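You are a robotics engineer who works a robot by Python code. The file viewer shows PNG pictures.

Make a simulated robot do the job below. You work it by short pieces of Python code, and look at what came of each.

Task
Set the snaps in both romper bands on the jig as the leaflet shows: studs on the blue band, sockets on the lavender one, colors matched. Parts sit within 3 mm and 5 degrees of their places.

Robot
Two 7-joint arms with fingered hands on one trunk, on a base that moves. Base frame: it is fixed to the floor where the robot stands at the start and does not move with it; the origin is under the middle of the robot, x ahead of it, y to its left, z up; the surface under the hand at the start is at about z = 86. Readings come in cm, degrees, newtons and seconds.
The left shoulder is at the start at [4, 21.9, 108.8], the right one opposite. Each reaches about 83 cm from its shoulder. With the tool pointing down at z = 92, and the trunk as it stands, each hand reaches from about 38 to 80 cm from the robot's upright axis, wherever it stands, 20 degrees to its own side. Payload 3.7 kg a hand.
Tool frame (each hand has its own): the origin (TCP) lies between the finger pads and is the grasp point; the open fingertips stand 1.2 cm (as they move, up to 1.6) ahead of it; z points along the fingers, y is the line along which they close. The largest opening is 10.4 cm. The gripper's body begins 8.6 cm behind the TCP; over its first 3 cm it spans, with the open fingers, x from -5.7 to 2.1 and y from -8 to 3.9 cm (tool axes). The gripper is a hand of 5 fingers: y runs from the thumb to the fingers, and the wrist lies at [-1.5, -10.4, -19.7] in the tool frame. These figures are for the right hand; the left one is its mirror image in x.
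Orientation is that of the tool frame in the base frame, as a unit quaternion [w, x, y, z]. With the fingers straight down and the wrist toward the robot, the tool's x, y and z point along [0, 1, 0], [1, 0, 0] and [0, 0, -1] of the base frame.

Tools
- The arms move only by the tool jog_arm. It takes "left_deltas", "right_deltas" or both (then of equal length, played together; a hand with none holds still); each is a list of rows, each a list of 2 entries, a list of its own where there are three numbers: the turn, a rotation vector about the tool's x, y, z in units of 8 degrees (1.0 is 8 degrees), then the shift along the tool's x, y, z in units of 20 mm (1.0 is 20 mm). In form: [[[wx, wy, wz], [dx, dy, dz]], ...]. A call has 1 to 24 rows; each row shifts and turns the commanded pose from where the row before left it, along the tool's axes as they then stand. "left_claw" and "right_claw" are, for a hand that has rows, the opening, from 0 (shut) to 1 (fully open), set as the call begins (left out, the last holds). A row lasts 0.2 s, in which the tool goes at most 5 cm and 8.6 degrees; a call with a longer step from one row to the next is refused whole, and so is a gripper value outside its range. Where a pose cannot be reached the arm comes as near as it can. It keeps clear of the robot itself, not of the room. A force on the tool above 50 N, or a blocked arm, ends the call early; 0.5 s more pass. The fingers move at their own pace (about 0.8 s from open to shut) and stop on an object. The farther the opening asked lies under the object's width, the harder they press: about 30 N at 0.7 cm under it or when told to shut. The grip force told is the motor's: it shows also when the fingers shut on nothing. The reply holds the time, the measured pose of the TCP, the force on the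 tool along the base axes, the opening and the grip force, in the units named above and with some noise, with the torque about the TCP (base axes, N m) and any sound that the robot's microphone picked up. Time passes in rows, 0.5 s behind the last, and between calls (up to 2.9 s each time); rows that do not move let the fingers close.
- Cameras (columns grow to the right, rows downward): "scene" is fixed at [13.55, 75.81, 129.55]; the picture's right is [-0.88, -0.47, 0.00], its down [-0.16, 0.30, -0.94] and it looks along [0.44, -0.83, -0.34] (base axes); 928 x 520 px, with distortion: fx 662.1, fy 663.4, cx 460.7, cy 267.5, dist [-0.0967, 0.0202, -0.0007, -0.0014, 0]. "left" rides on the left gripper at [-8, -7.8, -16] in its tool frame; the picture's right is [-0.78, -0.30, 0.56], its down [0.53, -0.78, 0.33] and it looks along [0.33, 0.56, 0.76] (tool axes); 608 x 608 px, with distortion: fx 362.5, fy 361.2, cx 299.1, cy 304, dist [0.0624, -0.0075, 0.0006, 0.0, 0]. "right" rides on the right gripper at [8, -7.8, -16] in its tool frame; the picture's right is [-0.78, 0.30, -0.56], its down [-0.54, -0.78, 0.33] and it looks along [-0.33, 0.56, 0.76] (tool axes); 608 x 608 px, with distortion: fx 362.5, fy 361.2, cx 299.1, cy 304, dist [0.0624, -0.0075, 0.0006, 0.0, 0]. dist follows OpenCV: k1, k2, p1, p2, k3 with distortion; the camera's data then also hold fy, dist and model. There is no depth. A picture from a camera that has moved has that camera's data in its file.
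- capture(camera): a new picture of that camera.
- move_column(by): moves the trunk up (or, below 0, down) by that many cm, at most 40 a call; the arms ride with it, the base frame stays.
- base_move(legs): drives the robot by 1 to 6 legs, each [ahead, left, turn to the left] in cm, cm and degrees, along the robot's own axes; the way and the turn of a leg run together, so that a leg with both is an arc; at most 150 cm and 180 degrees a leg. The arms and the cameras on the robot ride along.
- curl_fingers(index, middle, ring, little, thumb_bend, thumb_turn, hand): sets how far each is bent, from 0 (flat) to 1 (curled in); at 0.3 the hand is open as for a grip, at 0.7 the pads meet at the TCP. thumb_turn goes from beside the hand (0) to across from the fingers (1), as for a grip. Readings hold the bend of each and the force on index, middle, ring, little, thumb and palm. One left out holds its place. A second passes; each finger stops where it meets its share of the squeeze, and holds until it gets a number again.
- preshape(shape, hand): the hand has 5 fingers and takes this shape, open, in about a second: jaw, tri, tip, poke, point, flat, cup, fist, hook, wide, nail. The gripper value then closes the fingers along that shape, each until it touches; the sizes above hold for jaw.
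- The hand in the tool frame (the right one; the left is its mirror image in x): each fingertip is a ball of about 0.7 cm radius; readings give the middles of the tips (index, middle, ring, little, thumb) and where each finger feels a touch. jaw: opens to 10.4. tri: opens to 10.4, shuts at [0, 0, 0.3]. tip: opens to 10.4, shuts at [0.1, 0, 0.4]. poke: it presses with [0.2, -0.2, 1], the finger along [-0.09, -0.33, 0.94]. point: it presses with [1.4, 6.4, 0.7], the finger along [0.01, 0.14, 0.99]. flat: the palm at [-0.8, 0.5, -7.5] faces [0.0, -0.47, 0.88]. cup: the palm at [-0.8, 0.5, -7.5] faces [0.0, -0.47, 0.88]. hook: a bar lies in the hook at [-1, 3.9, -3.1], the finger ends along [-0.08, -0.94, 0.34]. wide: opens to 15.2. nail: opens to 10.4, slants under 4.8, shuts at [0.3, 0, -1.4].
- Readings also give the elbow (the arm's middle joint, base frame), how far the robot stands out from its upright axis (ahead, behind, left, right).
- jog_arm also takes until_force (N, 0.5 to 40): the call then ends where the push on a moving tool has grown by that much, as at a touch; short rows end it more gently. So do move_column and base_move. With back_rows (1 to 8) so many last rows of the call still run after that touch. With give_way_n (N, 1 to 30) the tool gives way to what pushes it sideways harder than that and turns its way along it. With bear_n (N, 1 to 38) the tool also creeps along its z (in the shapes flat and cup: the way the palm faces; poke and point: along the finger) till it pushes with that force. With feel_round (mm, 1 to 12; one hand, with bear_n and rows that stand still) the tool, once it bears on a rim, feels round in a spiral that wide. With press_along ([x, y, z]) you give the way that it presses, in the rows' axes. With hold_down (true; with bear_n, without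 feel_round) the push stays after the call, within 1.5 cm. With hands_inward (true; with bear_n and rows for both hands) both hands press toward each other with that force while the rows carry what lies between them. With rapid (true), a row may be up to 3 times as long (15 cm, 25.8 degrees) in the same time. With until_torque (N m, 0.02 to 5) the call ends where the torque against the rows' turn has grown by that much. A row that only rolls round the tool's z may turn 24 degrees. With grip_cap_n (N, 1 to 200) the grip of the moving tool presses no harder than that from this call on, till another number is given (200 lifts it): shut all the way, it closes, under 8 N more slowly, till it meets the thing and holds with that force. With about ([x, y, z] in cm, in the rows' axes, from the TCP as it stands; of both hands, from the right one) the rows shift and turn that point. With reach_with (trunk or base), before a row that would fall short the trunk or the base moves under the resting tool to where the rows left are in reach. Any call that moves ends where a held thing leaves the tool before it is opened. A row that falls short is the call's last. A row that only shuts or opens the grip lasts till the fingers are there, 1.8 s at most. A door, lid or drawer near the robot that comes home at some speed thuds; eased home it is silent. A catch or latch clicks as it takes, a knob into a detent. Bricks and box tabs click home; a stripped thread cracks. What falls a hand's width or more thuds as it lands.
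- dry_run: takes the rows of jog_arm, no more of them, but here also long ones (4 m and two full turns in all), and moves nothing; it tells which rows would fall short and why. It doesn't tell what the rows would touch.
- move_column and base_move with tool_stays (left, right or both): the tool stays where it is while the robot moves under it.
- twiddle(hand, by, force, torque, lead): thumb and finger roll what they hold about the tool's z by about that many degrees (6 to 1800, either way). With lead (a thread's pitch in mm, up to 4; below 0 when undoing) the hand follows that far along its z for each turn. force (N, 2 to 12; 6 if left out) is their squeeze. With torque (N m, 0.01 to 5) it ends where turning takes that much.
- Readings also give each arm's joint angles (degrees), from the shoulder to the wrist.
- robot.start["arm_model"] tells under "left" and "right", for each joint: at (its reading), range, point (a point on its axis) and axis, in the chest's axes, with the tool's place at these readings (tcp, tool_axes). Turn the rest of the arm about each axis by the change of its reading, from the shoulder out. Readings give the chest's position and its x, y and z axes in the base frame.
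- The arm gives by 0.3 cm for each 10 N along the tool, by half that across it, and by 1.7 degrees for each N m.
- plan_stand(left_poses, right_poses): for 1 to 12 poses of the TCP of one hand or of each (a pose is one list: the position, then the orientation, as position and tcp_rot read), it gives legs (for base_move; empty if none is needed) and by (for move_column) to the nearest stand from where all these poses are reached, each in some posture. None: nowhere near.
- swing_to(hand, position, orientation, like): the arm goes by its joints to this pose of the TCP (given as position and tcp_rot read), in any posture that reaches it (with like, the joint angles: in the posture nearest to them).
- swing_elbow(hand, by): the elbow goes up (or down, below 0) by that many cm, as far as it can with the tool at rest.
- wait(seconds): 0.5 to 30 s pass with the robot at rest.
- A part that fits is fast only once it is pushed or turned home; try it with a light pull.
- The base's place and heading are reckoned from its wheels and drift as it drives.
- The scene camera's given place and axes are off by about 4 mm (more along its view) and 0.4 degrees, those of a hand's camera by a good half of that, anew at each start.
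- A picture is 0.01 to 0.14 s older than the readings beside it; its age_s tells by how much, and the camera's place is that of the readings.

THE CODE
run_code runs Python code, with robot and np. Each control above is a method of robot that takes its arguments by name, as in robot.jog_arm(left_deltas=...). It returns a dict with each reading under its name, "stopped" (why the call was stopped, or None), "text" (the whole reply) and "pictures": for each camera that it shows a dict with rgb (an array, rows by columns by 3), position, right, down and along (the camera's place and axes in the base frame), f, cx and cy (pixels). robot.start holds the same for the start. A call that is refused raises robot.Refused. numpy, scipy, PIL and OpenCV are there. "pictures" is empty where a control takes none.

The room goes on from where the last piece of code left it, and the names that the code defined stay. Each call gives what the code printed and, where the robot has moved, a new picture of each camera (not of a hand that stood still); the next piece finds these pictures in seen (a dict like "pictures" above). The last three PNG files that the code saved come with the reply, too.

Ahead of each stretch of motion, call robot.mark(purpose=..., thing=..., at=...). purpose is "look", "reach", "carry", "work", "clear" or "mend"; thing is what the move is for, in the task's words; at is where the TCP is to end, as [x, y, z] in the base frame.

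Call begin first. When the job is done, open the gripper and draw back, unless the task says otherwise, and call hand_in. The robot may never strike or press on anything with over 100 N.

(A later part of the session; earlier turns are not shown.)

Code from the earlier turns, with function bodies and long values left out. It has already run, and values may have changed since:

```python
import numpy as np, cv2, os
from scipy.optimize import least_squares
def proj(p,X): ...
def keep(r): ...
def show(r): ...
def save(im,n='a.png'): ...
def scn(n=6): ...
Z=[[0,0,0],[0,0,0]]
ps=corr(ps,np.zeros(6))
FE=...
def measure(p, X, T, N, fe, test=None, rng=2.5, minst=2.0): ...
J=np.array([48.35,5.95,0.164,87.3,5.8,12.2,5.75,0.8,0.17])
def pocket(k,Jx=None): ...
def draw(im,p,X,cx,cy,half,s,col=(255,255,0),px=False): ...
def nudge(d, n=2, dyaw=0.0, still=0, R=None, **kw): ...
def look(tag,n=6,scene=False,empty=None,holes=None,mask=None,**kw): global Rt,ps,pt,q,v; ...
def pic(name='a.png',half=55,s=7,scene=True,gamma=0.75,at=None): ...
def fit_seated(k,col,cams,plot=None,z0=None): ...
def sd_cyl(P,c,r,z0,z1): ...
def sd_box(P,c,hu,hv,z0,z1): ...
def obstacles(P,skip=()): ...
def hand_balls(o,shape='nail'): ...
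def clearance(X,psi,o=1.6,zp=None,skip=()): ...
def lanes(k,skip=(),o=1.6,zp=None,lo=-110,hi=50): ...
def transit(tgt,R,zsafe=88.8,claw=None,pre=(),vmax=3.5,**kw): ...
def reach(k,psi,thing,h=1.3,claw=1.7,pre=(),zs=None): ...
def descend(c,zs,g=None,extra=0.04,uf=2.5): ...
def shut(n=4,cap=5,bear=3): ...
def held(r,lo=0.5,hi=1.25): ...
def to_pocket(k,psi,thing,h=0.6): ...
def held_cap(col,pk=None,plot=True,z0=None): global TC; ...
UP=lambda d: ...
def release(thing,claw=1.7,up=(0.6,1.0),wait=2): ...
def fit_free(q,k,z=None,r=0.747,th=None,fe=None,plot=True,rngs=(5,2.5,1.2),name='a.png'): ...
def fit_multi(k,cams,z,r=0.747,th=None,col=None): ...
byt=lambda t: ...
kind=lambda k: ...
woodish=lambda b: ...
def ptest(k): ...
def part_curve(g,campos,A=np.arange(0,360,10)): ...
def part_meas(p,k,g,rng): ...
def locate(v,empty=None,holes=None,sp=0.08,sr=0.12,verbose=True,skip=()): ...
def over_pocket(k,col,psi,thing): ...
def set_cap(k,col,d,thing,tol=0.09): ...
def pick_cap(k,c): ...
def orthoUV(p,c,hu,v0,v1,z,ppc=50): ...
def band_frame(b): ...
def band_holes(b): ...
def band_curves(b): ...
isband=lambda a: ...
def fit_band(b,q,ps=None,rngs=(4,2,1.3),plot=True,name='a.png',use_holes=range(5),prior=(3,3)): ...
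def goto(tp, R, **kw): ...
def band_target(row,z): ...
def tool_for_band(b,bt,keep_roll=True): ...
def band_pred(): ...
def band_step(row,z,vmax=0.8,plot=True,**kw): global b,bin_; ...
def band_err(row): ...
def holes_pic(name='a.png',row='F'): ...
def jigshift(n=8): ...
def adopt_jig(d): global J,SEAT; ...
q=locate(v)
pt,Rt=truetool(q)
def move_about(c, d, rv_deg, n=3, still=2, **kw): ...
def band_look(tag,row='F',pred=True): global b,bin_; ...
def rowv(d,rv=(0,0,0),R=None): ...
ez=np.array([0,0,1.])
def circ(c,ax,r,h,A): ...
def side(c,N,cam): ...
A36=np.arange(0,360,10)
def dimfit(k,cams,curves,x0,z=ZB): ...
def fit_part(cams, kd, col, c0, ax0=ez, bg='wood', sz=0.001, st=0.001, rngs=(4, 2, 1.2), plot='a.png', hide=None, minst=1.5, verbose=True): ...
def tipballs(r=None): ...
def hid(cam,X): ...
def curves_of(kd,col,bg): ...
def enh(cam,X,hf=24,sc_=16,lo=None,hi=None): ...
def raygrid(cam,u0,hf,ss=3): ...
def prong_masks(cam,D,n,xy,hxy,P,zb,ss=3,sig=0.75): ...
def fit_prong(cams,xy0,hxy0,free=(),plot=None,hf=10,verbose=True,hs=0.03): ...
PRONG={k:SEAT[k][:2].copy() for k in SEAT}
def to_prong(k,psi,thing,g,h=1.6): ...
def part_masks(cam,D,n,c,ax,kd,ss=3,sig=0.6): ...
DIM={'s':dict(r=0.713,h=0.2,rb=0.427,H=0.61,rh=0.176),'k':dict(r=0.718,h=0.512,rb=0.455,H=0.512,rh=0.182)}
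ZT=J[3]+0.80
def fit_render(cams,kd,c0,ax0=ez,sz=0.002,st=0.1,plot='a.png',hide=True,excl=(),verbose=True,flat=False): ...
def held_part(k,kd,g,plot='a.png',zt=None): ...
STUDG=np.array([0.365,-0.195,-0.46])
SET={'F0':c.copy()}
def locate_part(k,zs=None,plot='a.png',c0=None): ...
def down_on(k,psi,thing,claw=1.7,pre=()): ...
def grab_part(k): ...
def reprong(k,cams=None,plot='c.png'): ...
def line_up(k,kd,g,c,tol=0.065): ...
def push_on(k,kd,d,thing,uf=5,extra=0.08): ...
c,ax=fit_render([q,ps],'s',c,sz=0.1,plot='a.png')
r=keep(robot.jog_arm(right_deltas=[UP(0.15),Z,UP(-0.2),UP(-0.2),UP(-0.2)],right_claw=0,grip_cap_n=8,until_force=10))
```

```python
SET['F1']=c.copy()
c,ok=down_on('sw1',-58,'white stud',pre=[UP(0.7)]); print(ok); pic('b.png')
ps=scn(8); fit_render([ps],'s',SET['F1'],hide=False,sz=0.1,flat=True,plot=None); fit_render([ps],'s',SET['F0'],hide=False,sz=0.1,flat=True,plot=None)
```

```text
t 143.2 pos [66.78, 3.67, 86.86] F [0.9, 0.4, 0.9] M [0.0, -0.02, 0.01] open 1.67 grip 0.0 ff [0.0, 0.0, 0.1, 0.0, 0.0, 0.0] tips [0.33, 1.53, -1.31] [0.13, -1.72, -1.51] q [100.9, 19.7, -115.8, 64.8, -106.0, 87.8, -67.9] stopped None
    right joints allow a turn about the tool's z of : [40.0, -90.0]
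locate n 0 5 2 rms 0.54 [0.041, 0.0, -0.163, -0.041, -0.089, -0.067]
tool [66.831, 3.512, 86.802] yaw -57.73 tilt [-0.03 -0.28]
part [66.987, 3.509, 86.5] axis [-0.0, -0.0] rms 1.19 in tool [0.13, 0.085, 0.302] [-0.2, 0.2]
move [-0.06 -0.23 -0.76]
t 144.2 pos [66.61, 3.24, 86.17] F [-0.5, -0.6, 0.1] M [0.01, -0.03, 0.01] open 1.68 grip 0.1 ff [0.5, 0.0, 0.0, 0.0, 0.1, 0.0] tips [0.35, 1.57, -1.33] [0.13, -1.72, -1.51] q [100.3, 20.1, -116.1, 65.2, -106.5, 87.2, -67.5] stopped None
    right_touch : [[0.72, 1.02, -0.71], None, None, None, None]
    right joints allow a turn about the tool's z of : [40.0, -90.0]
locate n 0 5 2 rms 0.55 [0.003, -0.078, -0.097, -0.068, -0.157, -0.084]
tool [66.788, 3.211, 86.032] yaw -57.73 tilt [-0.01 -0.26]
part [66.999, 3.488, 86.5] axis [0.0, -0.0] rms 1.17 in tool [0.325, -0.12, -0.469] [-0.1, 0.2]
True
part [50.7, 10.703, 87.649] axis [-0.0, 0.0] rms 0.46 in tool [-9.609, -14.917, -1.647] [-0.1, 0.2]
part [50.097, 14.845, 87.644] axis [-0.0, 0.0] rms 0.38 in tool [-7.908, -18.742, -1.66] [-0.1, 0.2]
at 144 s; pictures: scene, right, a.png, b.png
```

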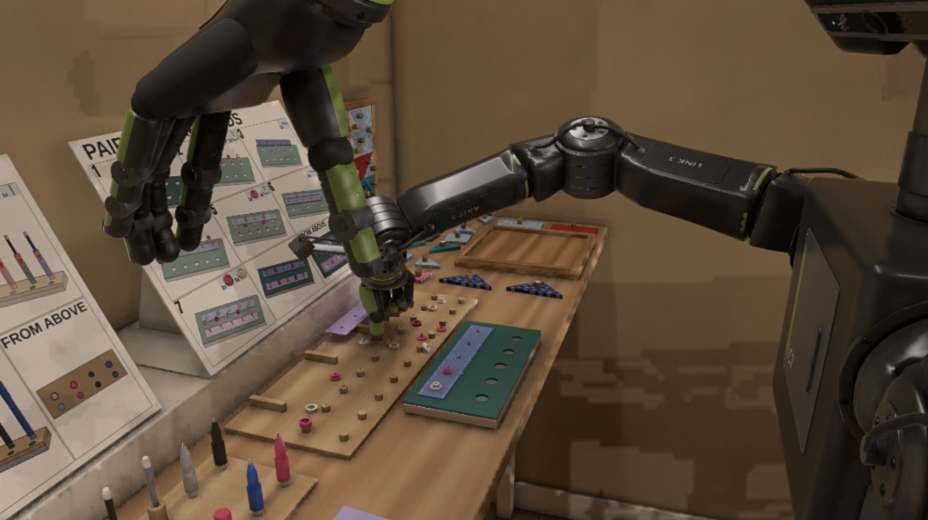

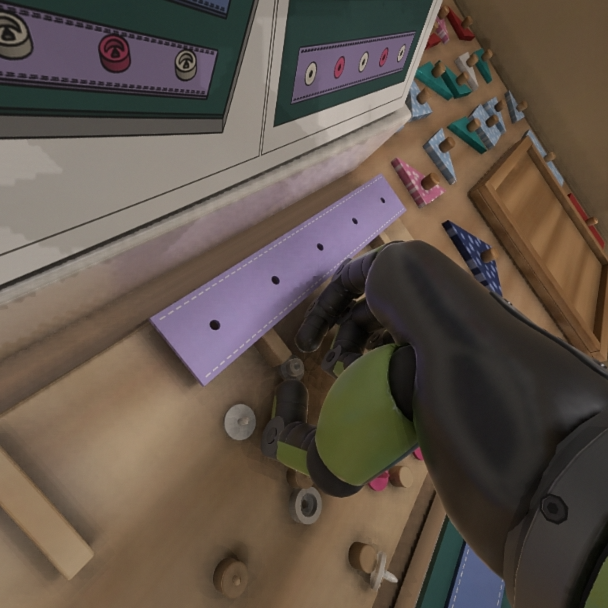

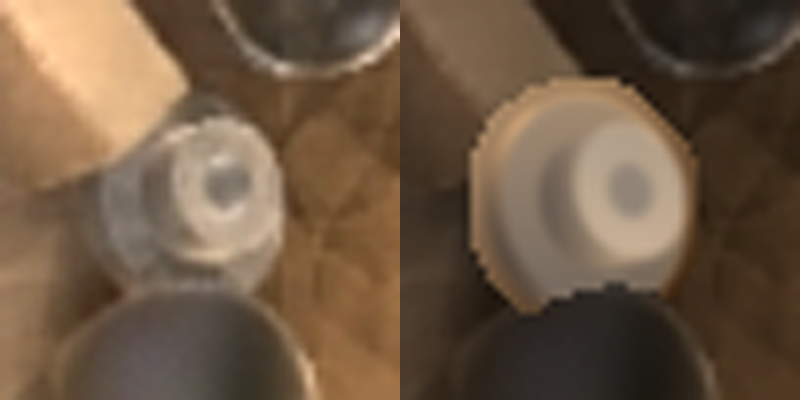

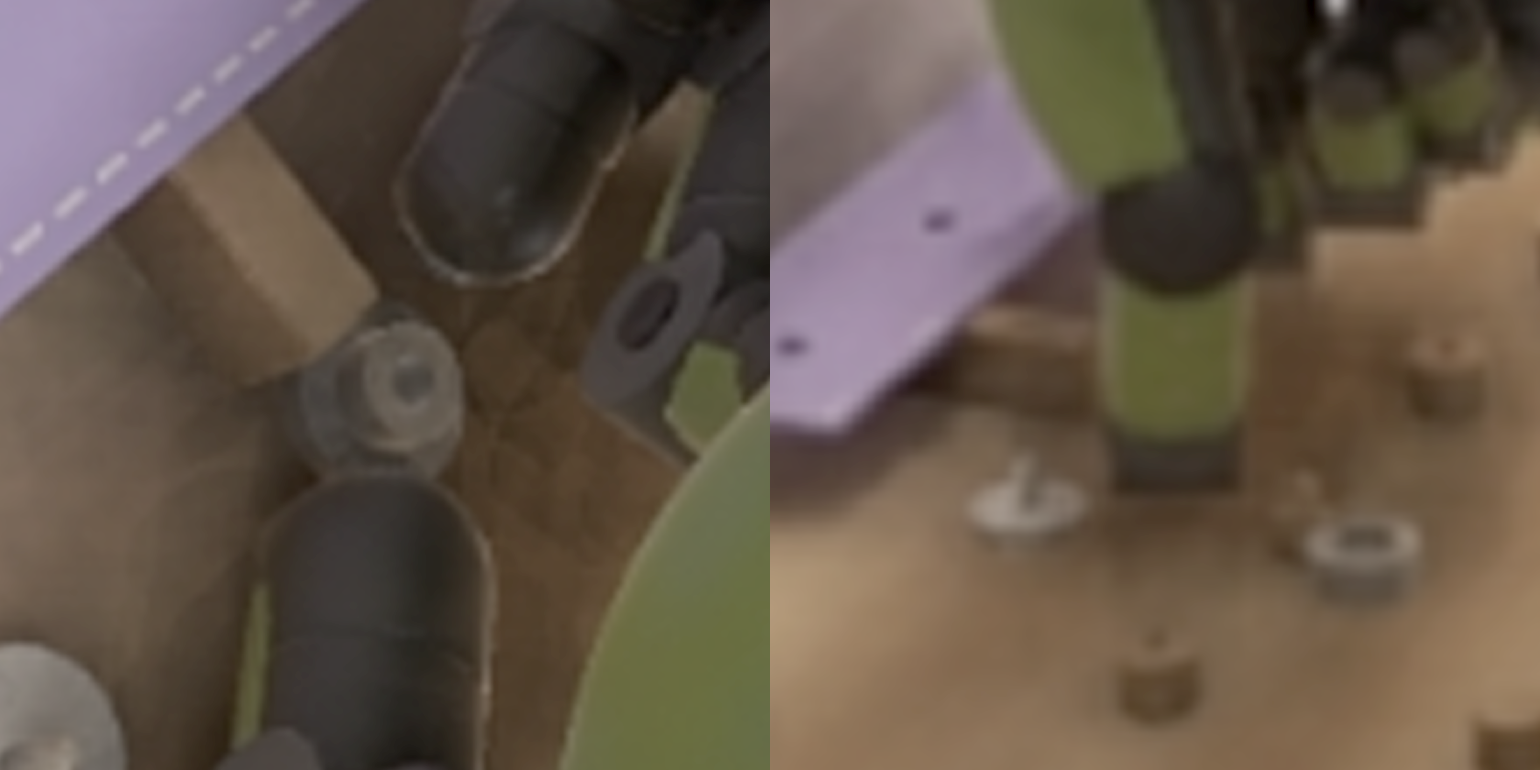

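```python
grab_part('sw1')
def over_prong(k,kd,psi,thing,g):
    r=to_prong(k,psi,thing,g,h=2.3); look(k+' above',n=10,scene=True); pic('b.png',half=40,s=10)
    if not held(r,0.5,1.5): raise RuntimeError('hold changed')
    old=PRONG[k].copy(); PRONG[k]=reprong(k); c,ax,d=held_part(k,kd,g)
    if np.linalg.norm(PRONG[k]-pocket(k)[:2])>0.17 or np.degrees(np.hypot(*ax[:2]))>6: raise RuntimeError('check prong or tilt')
    return c
PRONG['F2']=pocket('F2')[:2].copy()
c=over_prong('F2','s',-38,'white stud',STUDG)
c,d=line_up('F2','s',STUDG,c)
```

```text
t 146.2 pos [66.64, 3.27, 86.15] F [-0.3, 0.5, 2.3] M [0.03, -0.03, 0.01] open 0.84 grip 3.9 ff [4.9, 0.0, 0.0, 0.1, 4.3, 0.0] tips [0.25, 1.01, -1.35] [0.26, -1.29, -1.51] q [100.2, 20.1, -116.1, 65.0, -106.5, 87.1, -67.6] stopped None
    right_mean force : [0.0, 0.08, 3.36]
    right_touch : [[0.28, 0.67, -0.81], None, None, None, [0.06, -0.77, -0.78]]
    right joints allow a turn about the tool's z of : [40.0, -90.0]
t 148.8 pos [51.17, 6.1, 90.01] F [-0.3, 0.7, -1.0] M [-0.03, 0.0, -0.03] open 0.77 grip 4.1 ff [3.4, 0.0, 0.0, 0.0, 3.6, 0.0] tips [0.27, 1.03, -1.31] [0.3, -1.32, -1.48] q [111.2, 33.9, -113.7, 113.1, -108.8, 93.2, -55.4] stopped None
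    right_touch : [[0.33, 0.47, -0.67], None, None, None, [0.28, -0.82, -0.67]]
    right joints allow a turn about the tool's z of : [260.0, -90.0]
locate n 104 5 8 rms 0.49 [-0.004, -0.123, -0.029, 0.076, -0.031, 0.007]
tool [51.349, 6.079, 89.83] yaw -38.33 tilt [-0.25  0.29]
prong [51.336, 6.534] hole [51.352, 6.501] rel [-0.017, 0.033] {} rms 0.65
   prong - pocket [-0.08  0.08]
part [51.539, 6.536, 90.291] axis [1.7, 12.1] rms 0.86 in tool [0.478, -0.138, -0.46] [10.6, -6.5]
  to tip [-0.2  -0.   -2.15]
Traceback (most recent call last):
  File "code114", line 9, in <module>
    c=over_prong('F2','s',-38,'white stud',STUDG)
  File "code114", line 6, in over_prong
    if np.linalg.norm(PRONG[k]-pocket(k)[:2])>0.17 or np.degrees(np.hypot(*ax[:2]))>6: raise RuntimeError('check prong or tilt')
                                                                                       ^^^^^^^^^^^^^^^^^^^^^^^^^^^^^^^^^^^^^^^^^
RuntimeError: check prong or tilt
at 149 s; pictures: scene, right, b.png, c.png, a.png
```

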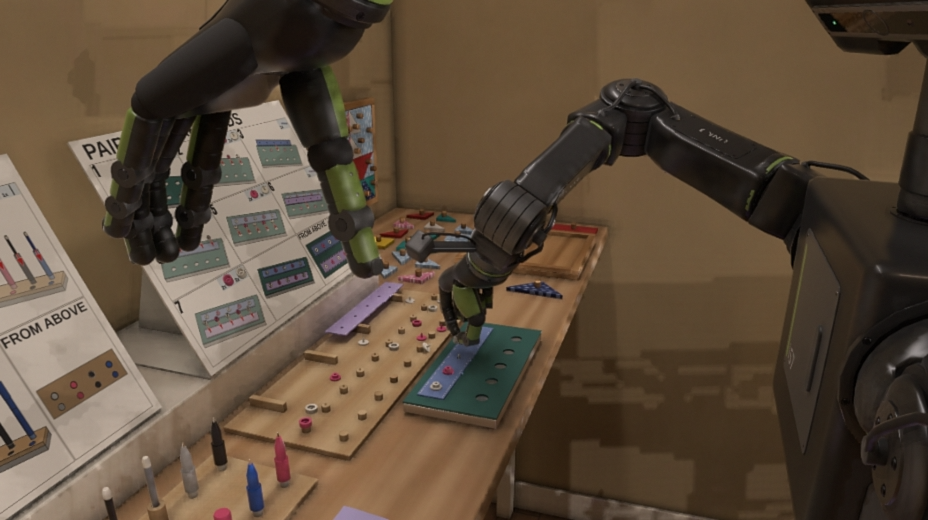

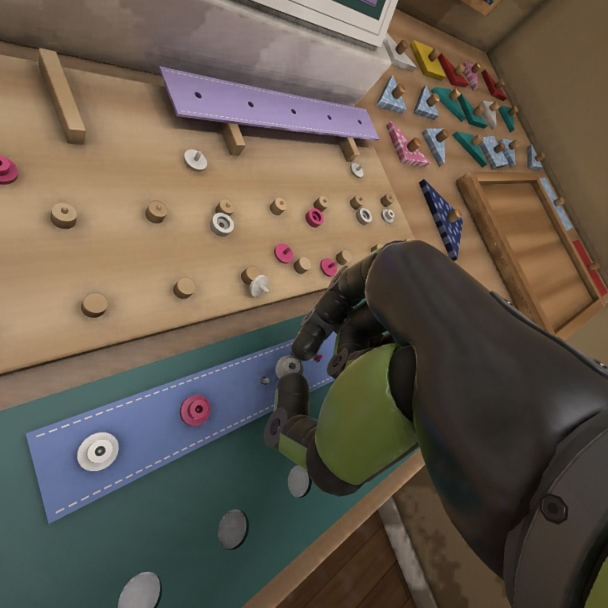

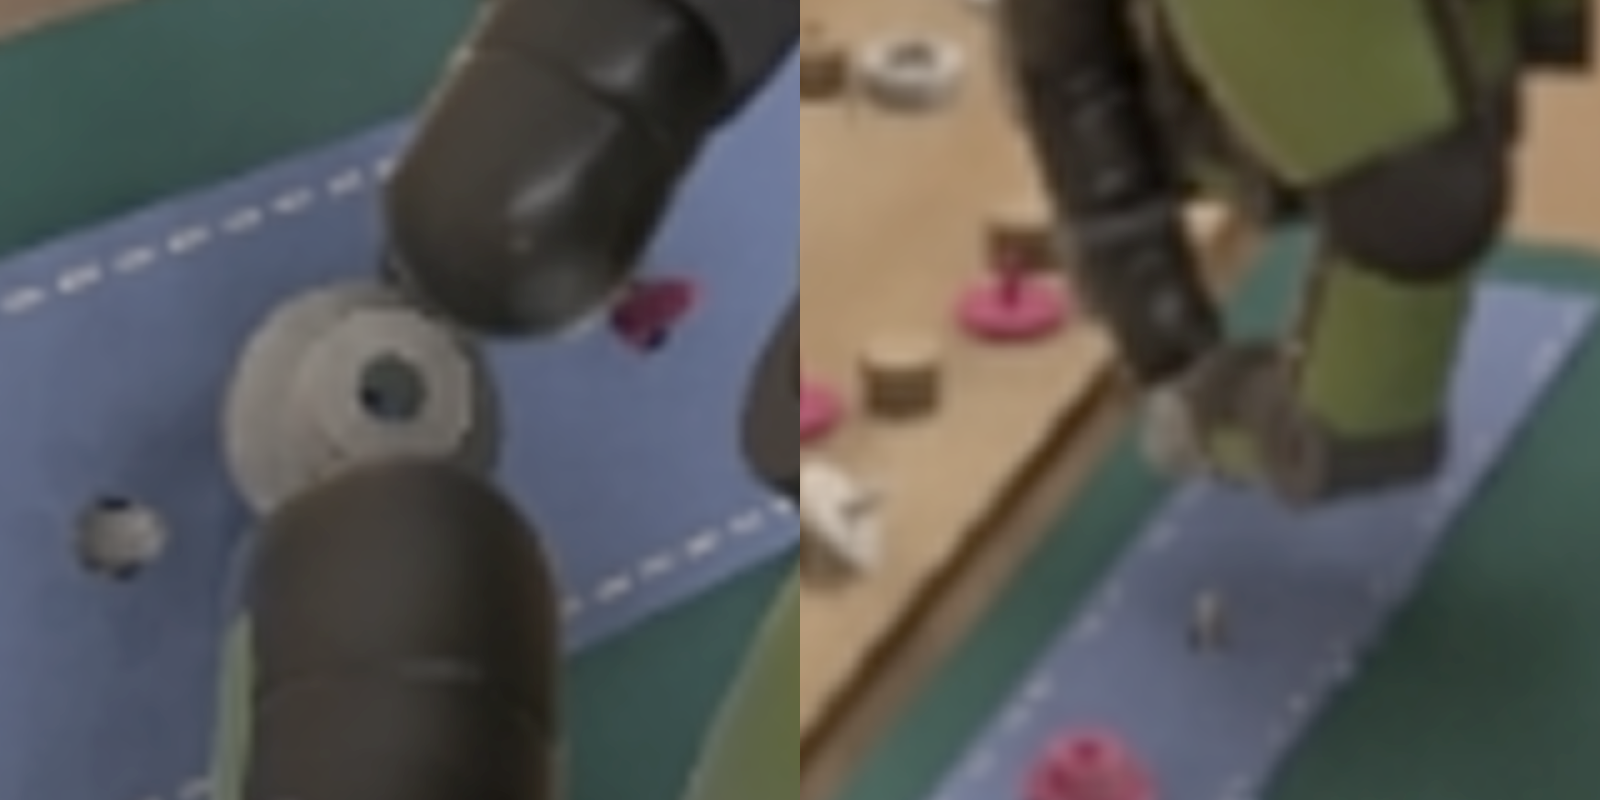

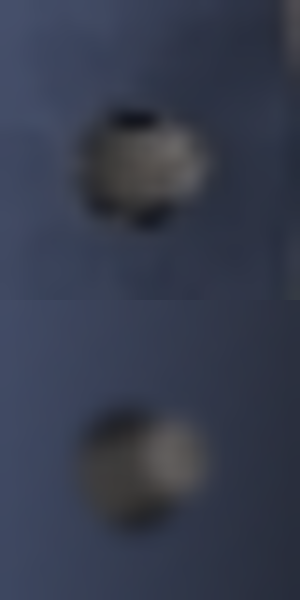

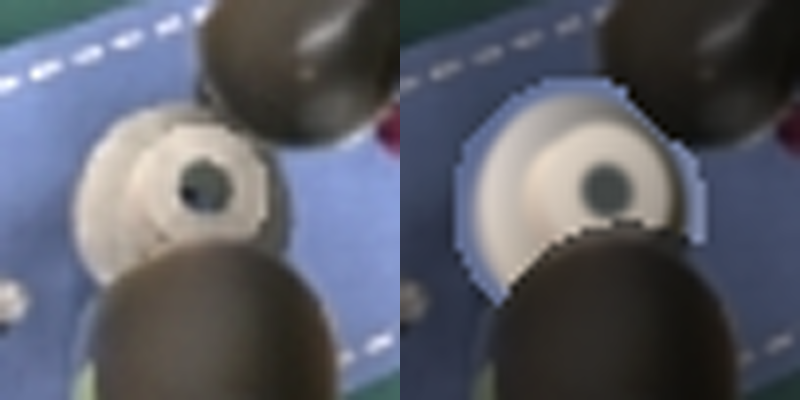

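```python
c0=pt+Rt@[0.47,-0.14,-0.46]
for ax0 in (Rt@[0.18,-0.11,-0.98],Rt@[0.33,-0.1,-0.94]):
    c,ax=fit_render([q],'s',c0,ax0=ax0,st=0.5,plot='a.png')
c2,ax2=fit_render([q,ps],'s',c,ax0=ax,st=0.5,sz=0.1,plot='b.png')
a=np.hstack([enh(q,c+0.3*ez,22,16)[0],enh(ps,c+0.3*ez,16,22)[0]]); save(a,'c.png')
```

```text
part [51.579, 6.524, 90.291] axis [-2.0, 13.2] rms 0.86 in tool [0.492, -0.099, -0.46] [9.2, -10.1]
part [51.589, 6.524, 90.291] axis [-3.0, 13.1] rms 0.87 in tool [0.499, -0.091, -0.46] [8.5, -10.9]
part [51.585, 6.444, 90.175] axis [-1.6, 13.2] rms 0.89 in tool [0.433, -0.043, -0.345] [9.4, -9.8]
at 149 s; pictures: a.png, b.png, c.png
```

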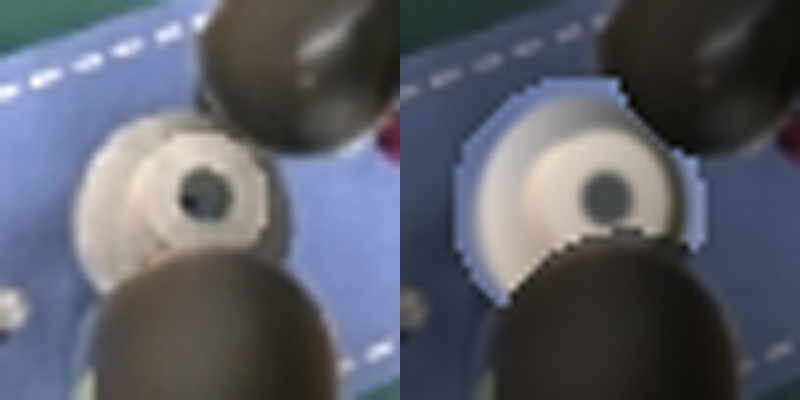

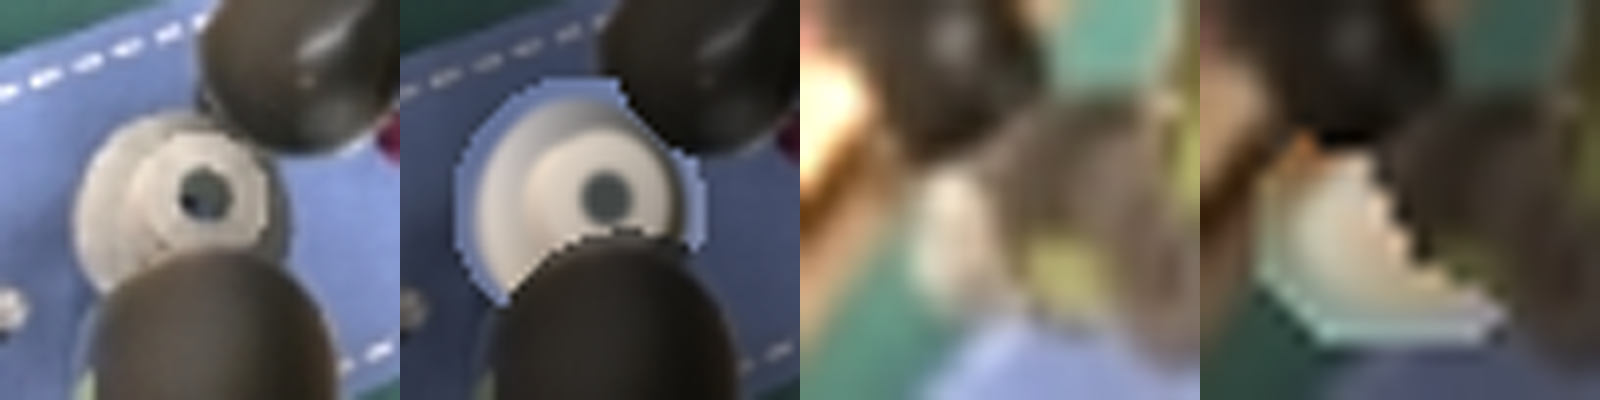

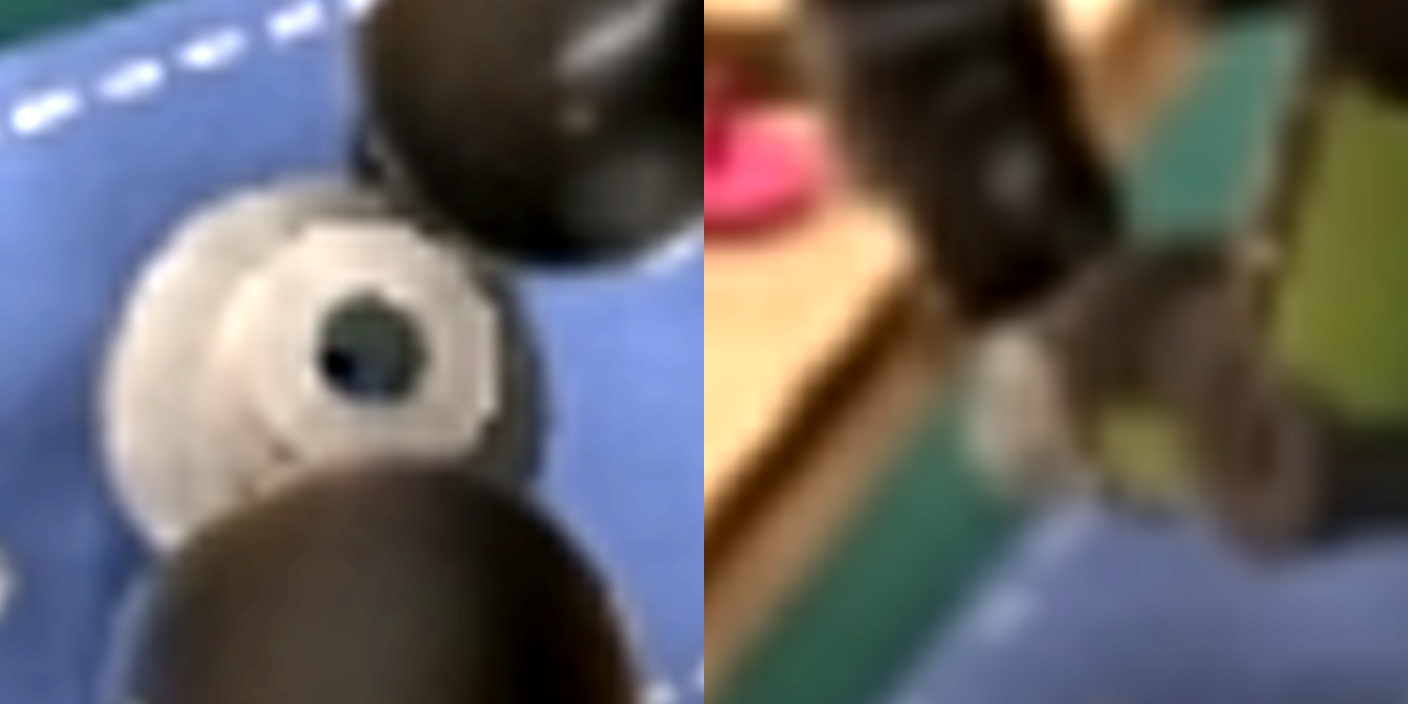

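```python
FE['chroma']=lambda c:120*(c[...,0]-c[...,2])/(c[...,0]+c[...,2]+10)
def fit_edges(cam,kd,c0,ax0,fe='chroma',sz=0.002,st=0.5,plot='a.png',rngs=(3,2,1.3,1.0),excl=(),pivot=0.1,verbose=True):
    P=DIM[kd]; ax0=np.array(ax0,float); x=np.r_[c0+pivot*ax0,0,0.]; z0=x[2]; axof=lambda x:(lambda a:a/np.linalg.norm(a))(ax0+[x[3],x[4],0])
    def cv(x,which):
        a=axof(x); c=x[:3]-pivot*a
        if which==0:
            X,T,N=circ(c,a,P['r'],P['h'],A36); near=N@(cam['position']-c)>0; X=X-np.outer(near*P['h'],a); return X,T,N
        return circ(c,a,P['rh'] if kd=='s' else P['rb'],P['H'],A36)
    for rng in rngs:
        Ms=[]
        for which,f_,w in ((0,fe,1.0),(1,'dark',0.5)):
            X,T,N=cv(x,which); m,n,ok=measure(cam,X,T,N,f_,None,rng if which==0 else min(rng,2),2.0); ok&=~hid(cam,X+0.08*N)
            if which==0:
                D=X-cam['position']; D/=np.linalg.norm(D,axis=1,keepdims=True)
                for c_,r_ in excl: ok&=np.linalg.norm(np.cross(c_-cam['position'],D),axis=1)>r_
                if kd=='s':
                    a=axof(x); Xb=circ(x[:3]-pivot*a,a,P['rb'],P['H'],A36)[0]; ok&=((proj(cam,X)-proj(cam,Xb))*n).sum(1)>0.0
            Ms.append((which,m,n,ok,w))
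        f=lambda x: np.concatenate([w*((proj(cam,cv(x,which)[0])-m)*n).sum(1)[ok]/0.3 for which,m,n,ok,w in Ms]+[[(x[2]-z0)/sz],x[3:]/st])
        s=least_squares(f,x,loss='soft_l1',x_scale=0.1); x=s.x
    a=axof(x); c=x[:3]-pivot*a
    if verbose: print('edges',np.round(c,3).tolist(),'axis',np.round(np.degrees(a[:2]),1).tolist(),'n',[int(m_[3].sum()) for m_ in Ms],'rms %.2f'%np.sqrt(np.mean(s.fun**2)),'in tool',np.round(Rt.T@(c-pt),3).tolist(),np.round(np.degrees(Rt.T@a)[:2],1).tolist())
    if plot:
        im,u=enh(cam,c+0.3*a,22,16)
        for which,m,n,ok,w in Ms: draw(im,cam,cv(x,which)[0],u[0],u[1],22,16); draw(im,cam,m[ok],u[0],u[1],22,16,(255,0,0),True)
        if kd=='s': draw(im,cam,circ(c,a,P['rb'],P['H'],A36)[0],u[0],u[1],22,16,(0,255,255))
        save(im,plot)
    return c,a
c,ax=fit_edges(q,'s',pt+Rt@[0.42,-0.17,-0.46],Rt@[0.3,0.05,-0.95])
c,ax=fit_edges(q,'s',pt+Rt@[0.42,-0.17,-0.46],Rt@[0.0,0.0,-1],plot='b.png')
```

```text
edges [51.484, 6.555, 90.289] axis [8.7, 10.7] n [22, 31] rms 0.61 in tool [0.458, -0.193, -0.458] [13.8, -0.2]
edges [51.483, 6.559, 90.294] axis [8.7, 10.7] n [22, 31] rms 0.62 in tool [0.46, -0.196, -0.463] [13.8, -0.2]
at 149 s; pictures: a.png, b.png
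```

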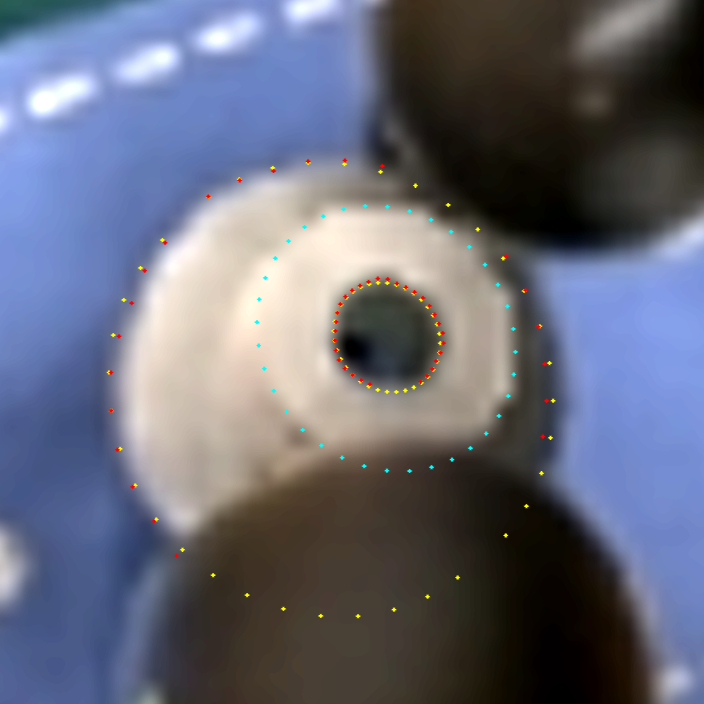

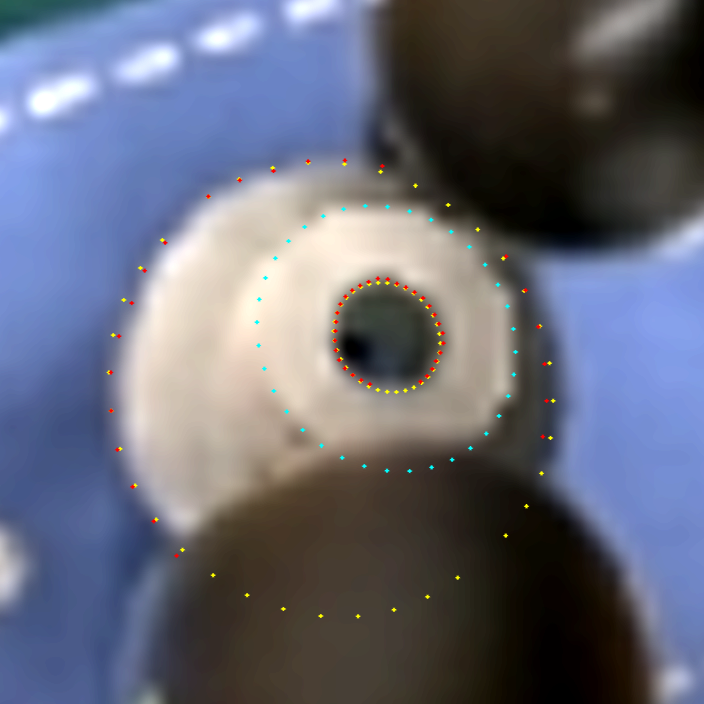

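```python
G=Rt.T@(c-pt); AXG=Rt.T@ax
rv=np.cross(ax,ez); rv=rv/np.linalg.norm(rv)*np.degrees(np.arccos(ax[2]))
r=move_about(c,np.r_[PRONG['F2']-c[:2],ZT+0.4-c[2]],rv,n=4,still=0,until_force=3)
def held2(k,kd,plot='a.png',fe='chroma'):
    ex=[(np.r_[PRONG[k],J[3]+h],0.33) for h in (0.25,0.5)]
    c,ax=fit_edges(q,kd,pt+Rt@G,Rt@AXG,fe=fe,excl=ex,plot=plot); d=np.r_[PRONG[k]-c[:2],ZT-c[2]]; print('  to tip',np.round(d,3)); return c,ax,d
look('F2 low',n=10,scene=True); c,ax,d=held2('F2','s'); pic('b.png',half=40,s=10)
```

```text
t 150.0 pos [51.37, 6.15, 87.99] F [0.8, 0.5, 0.3] M [0.02, -0.01, -0.03] open 0.77 grip 4.5 ff [3.4, 0.0, 0.0, 0.0, 3.7, 0.0] tips [0.27, 1.03, -1.31] [0.3, -1.32, -1.48] q [108.9, 41.0, -116.0, 122.6, -122.5, 85.7, -42.8] stopped None
    right_touch : [[0.31, 0.5, -0.72], None, None, None, [0.13, -0.78, -0.76]]
    right joints allow a turn about the tool's z of : [250.0, -80.0]
locate n 83 5 9 rms 0.45 [0.053, -0.115, 0.052, -0.018, 0.029, 0.009]
tool [51.328, 6.122, 87.926] yaw -38.32 tilt [ 8.83 10.89]
edges [51.398, 6.436, 88.488] axis [-0.9, 6.3] n [18, 33] rms 0.50 in tool [0.419, -0.138, -0.474] [18.2, -4.4]
  to tip [-0.06  0.1  -0.35]
at 150 s; pictures: scene, right, a.png, b.png
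```

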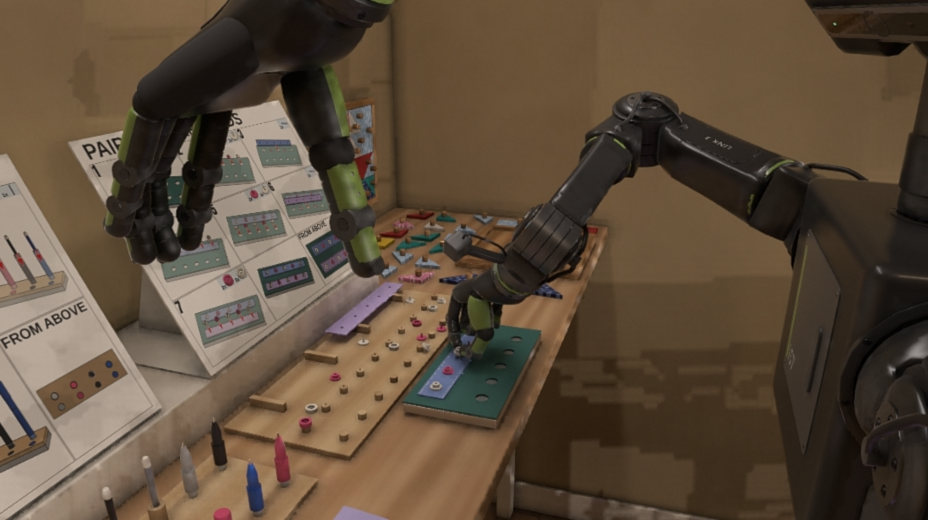

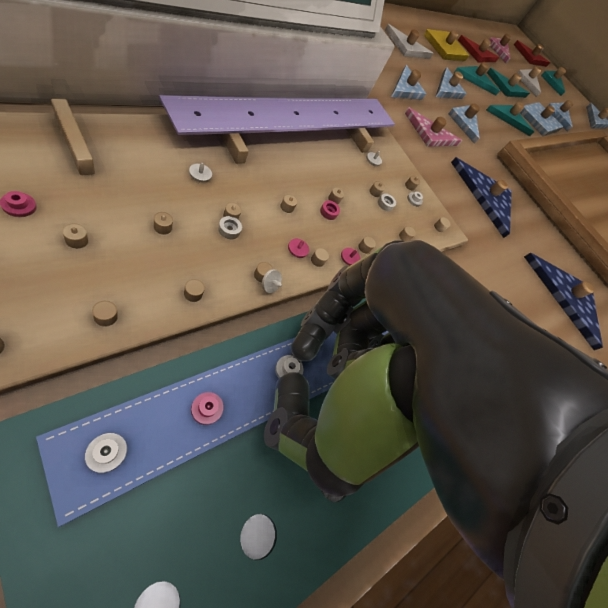

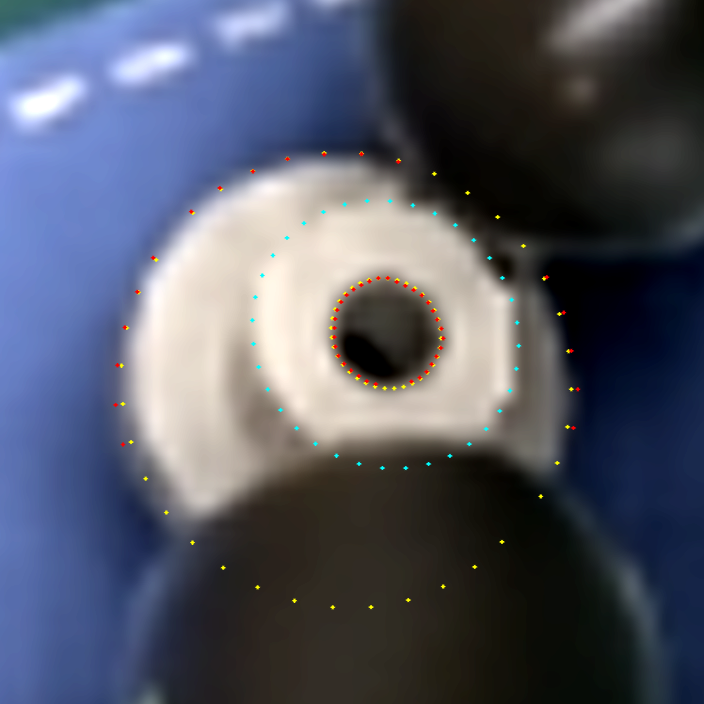

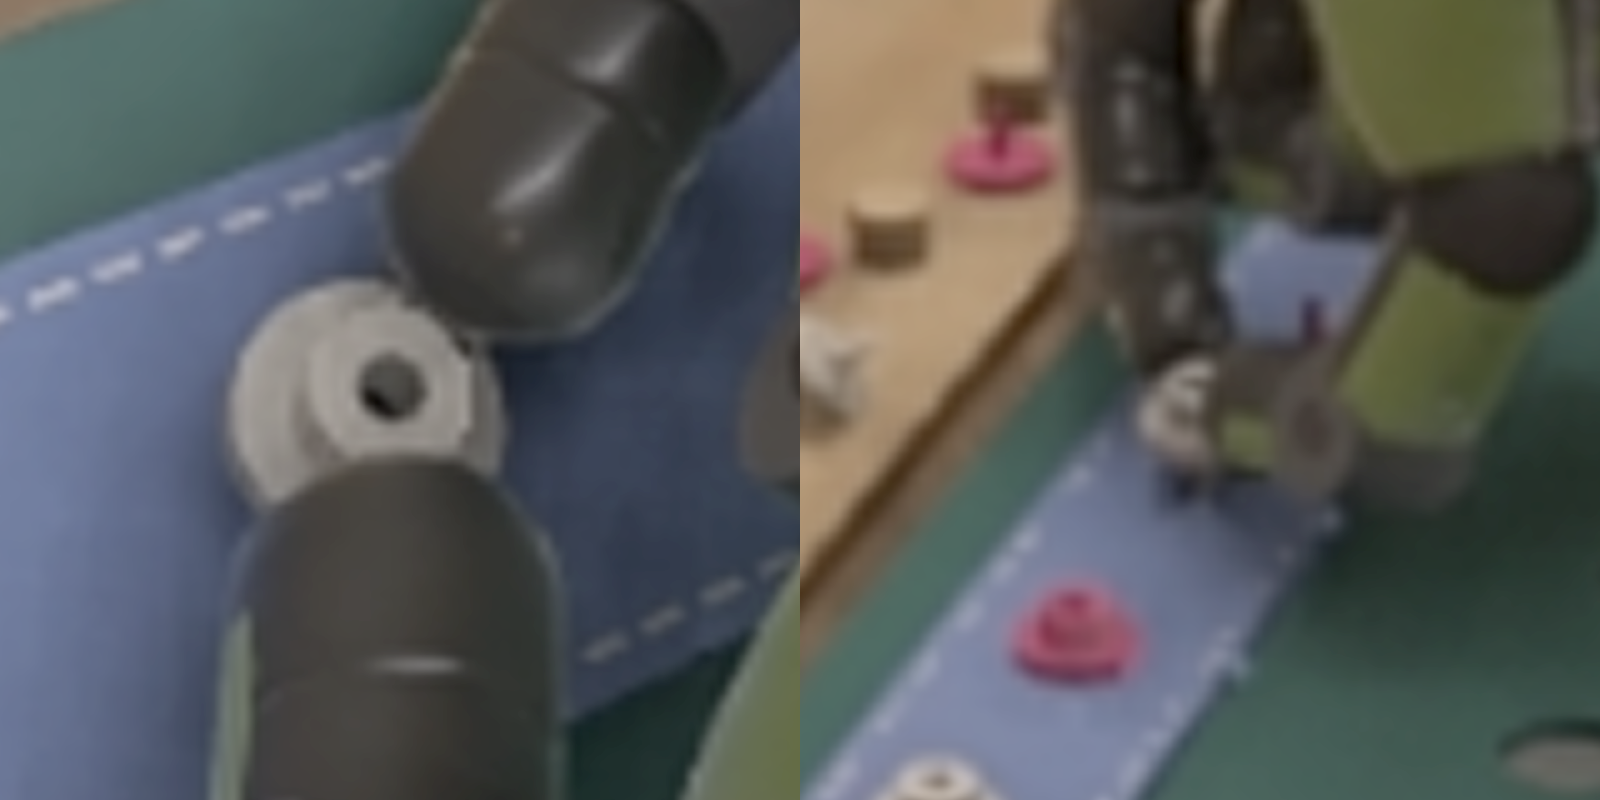

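```python
G=np.array([0.44,-0.165,-0.465]); AXG=np.array([0.275,-0.035,-0.961])
c=pt+Rt@G; d=np.r_[PRONG['F2']-c[:2],ZT-c[2]]; print(d)
r=nudge(np.r_[d[:2],d[2]+0.13],n=1,until_force=3,R=Rt)
look('F2 low2',n=10,scene=True); c,ax,d=held2('F2','s'); c=pt+Rt@G; d=np.r_[PRONG['F2']-c[:2],ZT-c[2]]; print(np.round(d,3))
```

```text
[-0.06  0.06 -0.34]
t 150.6 pos [51.21, 6.19, 87.85] F [0.6, 0.5, 0.7] M [0.02, 0.01, 0.01] open 0.77 grip 3.8 ff [3.4, 0.0, 0.0, 0.0, 3.5, 0.1] tips [0.27, 1.03, -1.31] [0.3, -1.32, -1.48] q [108.6, 40.9, -116.1, 122.6, -122.7, 85.7, -42.7] stopped None
    right_touch : [[0.27, 0.5, -0.68], None, None, None, [0.19, -0.78, -0.69]]
    right joints allow a turn about the tool's z of : [250.0, -80.0]
locate n 82 5 9 rms 0.44 [-0.024, -0.123, 0.019, -0.038, -0.001, -0.059]
tool [51.327, 6.135, 87.71] yaw -38.33 tilt [ 8.76 10.8 ]
edges [51.398, 6.453, 88.268] axis [-0.6, 6.2] n [19, 33] rms 0.43 in tool [0.42, -0.14, -0.47] [18.1, -4.1]
  to tip [-0.06  0.08 -0.13]
[-0.06  0.05 -0.13]
at 151 s; pictures: scene, a.png
```

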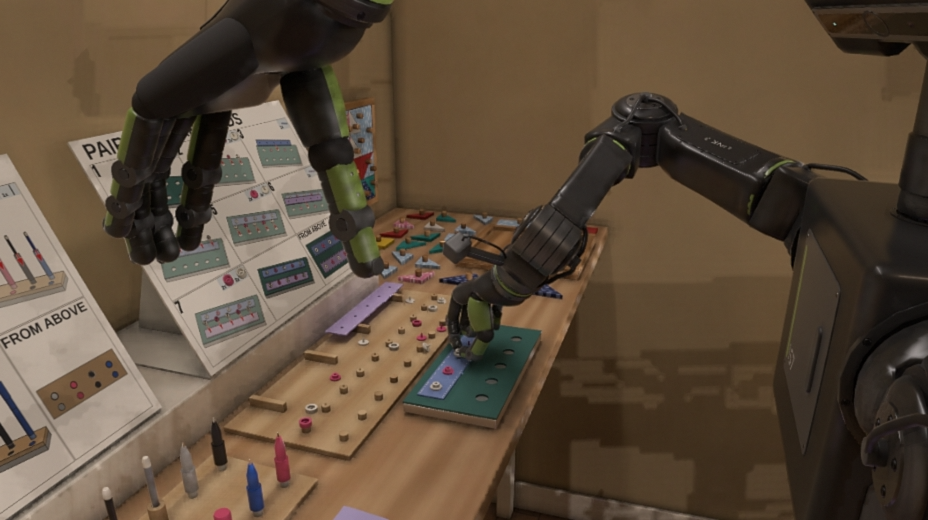

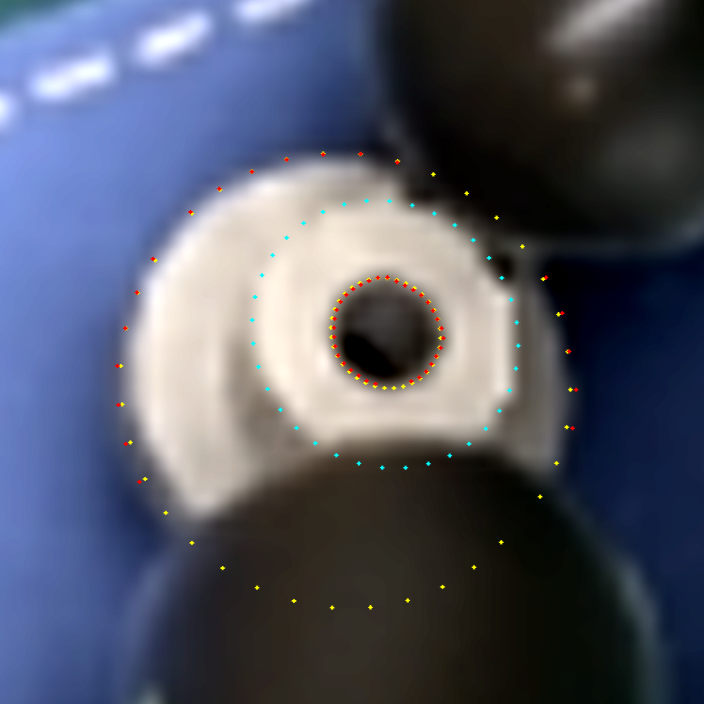

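```python
def push_on(k,kd,d,thing,uf=3,extra=0.03,gain=1.0):
    robot.mark(purpose='carry',thing=thing,at=[float(a) for a in pt+[0,0,d[2]-0.55]])
    tot=d[2]-0.55-extra; z1=min(0,d[2]+0.04)
    rows=[rowv(np.r_[d[:2]*gain,z1]),rowv([0,0,(tot-z1)*0.45]),rowv([0,0,(tot-z1)*0.35]),rowv([0,0,(tot-z1)*0.2])]
    r=keep(robot.jog_arm(right_deltas=rows,until_force=uf)); show(r)
    look(k+' down',n=10,scene=True); return r
r=push_on('F2','s',np.r_[-0.06,0.06,-0.13],'white stud',extra=-0.05); c,ax,d=held2('F2','s'); print(c-pocket('F2')); pic('b.png',half=40,s=10)
```

```text
t 152.2 pos [51.19, 6.32, 87.39] F [-0.5, -0.4, 0.4] M [0.0, -0.01, 0.01] open 0.77 grip 3.7 ff [3.2, 0.0, 0.0, 0.0, 3.1, 0.1] tips [0.23, 0.98, -1.32] [0.33, -1.19, -1.6] q [108.0, 40.8, -116.3, 122.7, -123.5, 85.6, -42.1] stopped stopped in row 4 (right hand): the force on the tool changed by as much as was asked; the commanded pose now lies on the row's line, as far along as the tool got
    right_touch : [[0.47, 0.49, -0.68], None, None, None, [0.48, -0.8, -0.84]]
    right joints allow a turn about the tool's z of : [250.0, -80.0]
    stopped in row 4 (right hand) : the force on the tool changed by as much as was asked; the commanded pose now lies on the row's line, as far along as the tool got
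locate n 83 5 9 rms 0.47 [-0.018, -0.039, 0.02, 0.025, 0.097, 0.055]
tool [51.177, 6.187, 87.221] yaw -38.3 tilt [ 8.72 10.79]
edges [51.382, 6.617, 87.778] axis [-1.6, 2.5] n [21, 31] rms 0.42 in tool [0.586, -0.103, -0.428] [14.8, -2.6]
  to tip [-0.05 -0.08  0.36]
[-0.03  0.17  0.44]
at 152 s; pictures: scene, right, a.png, b.png
```

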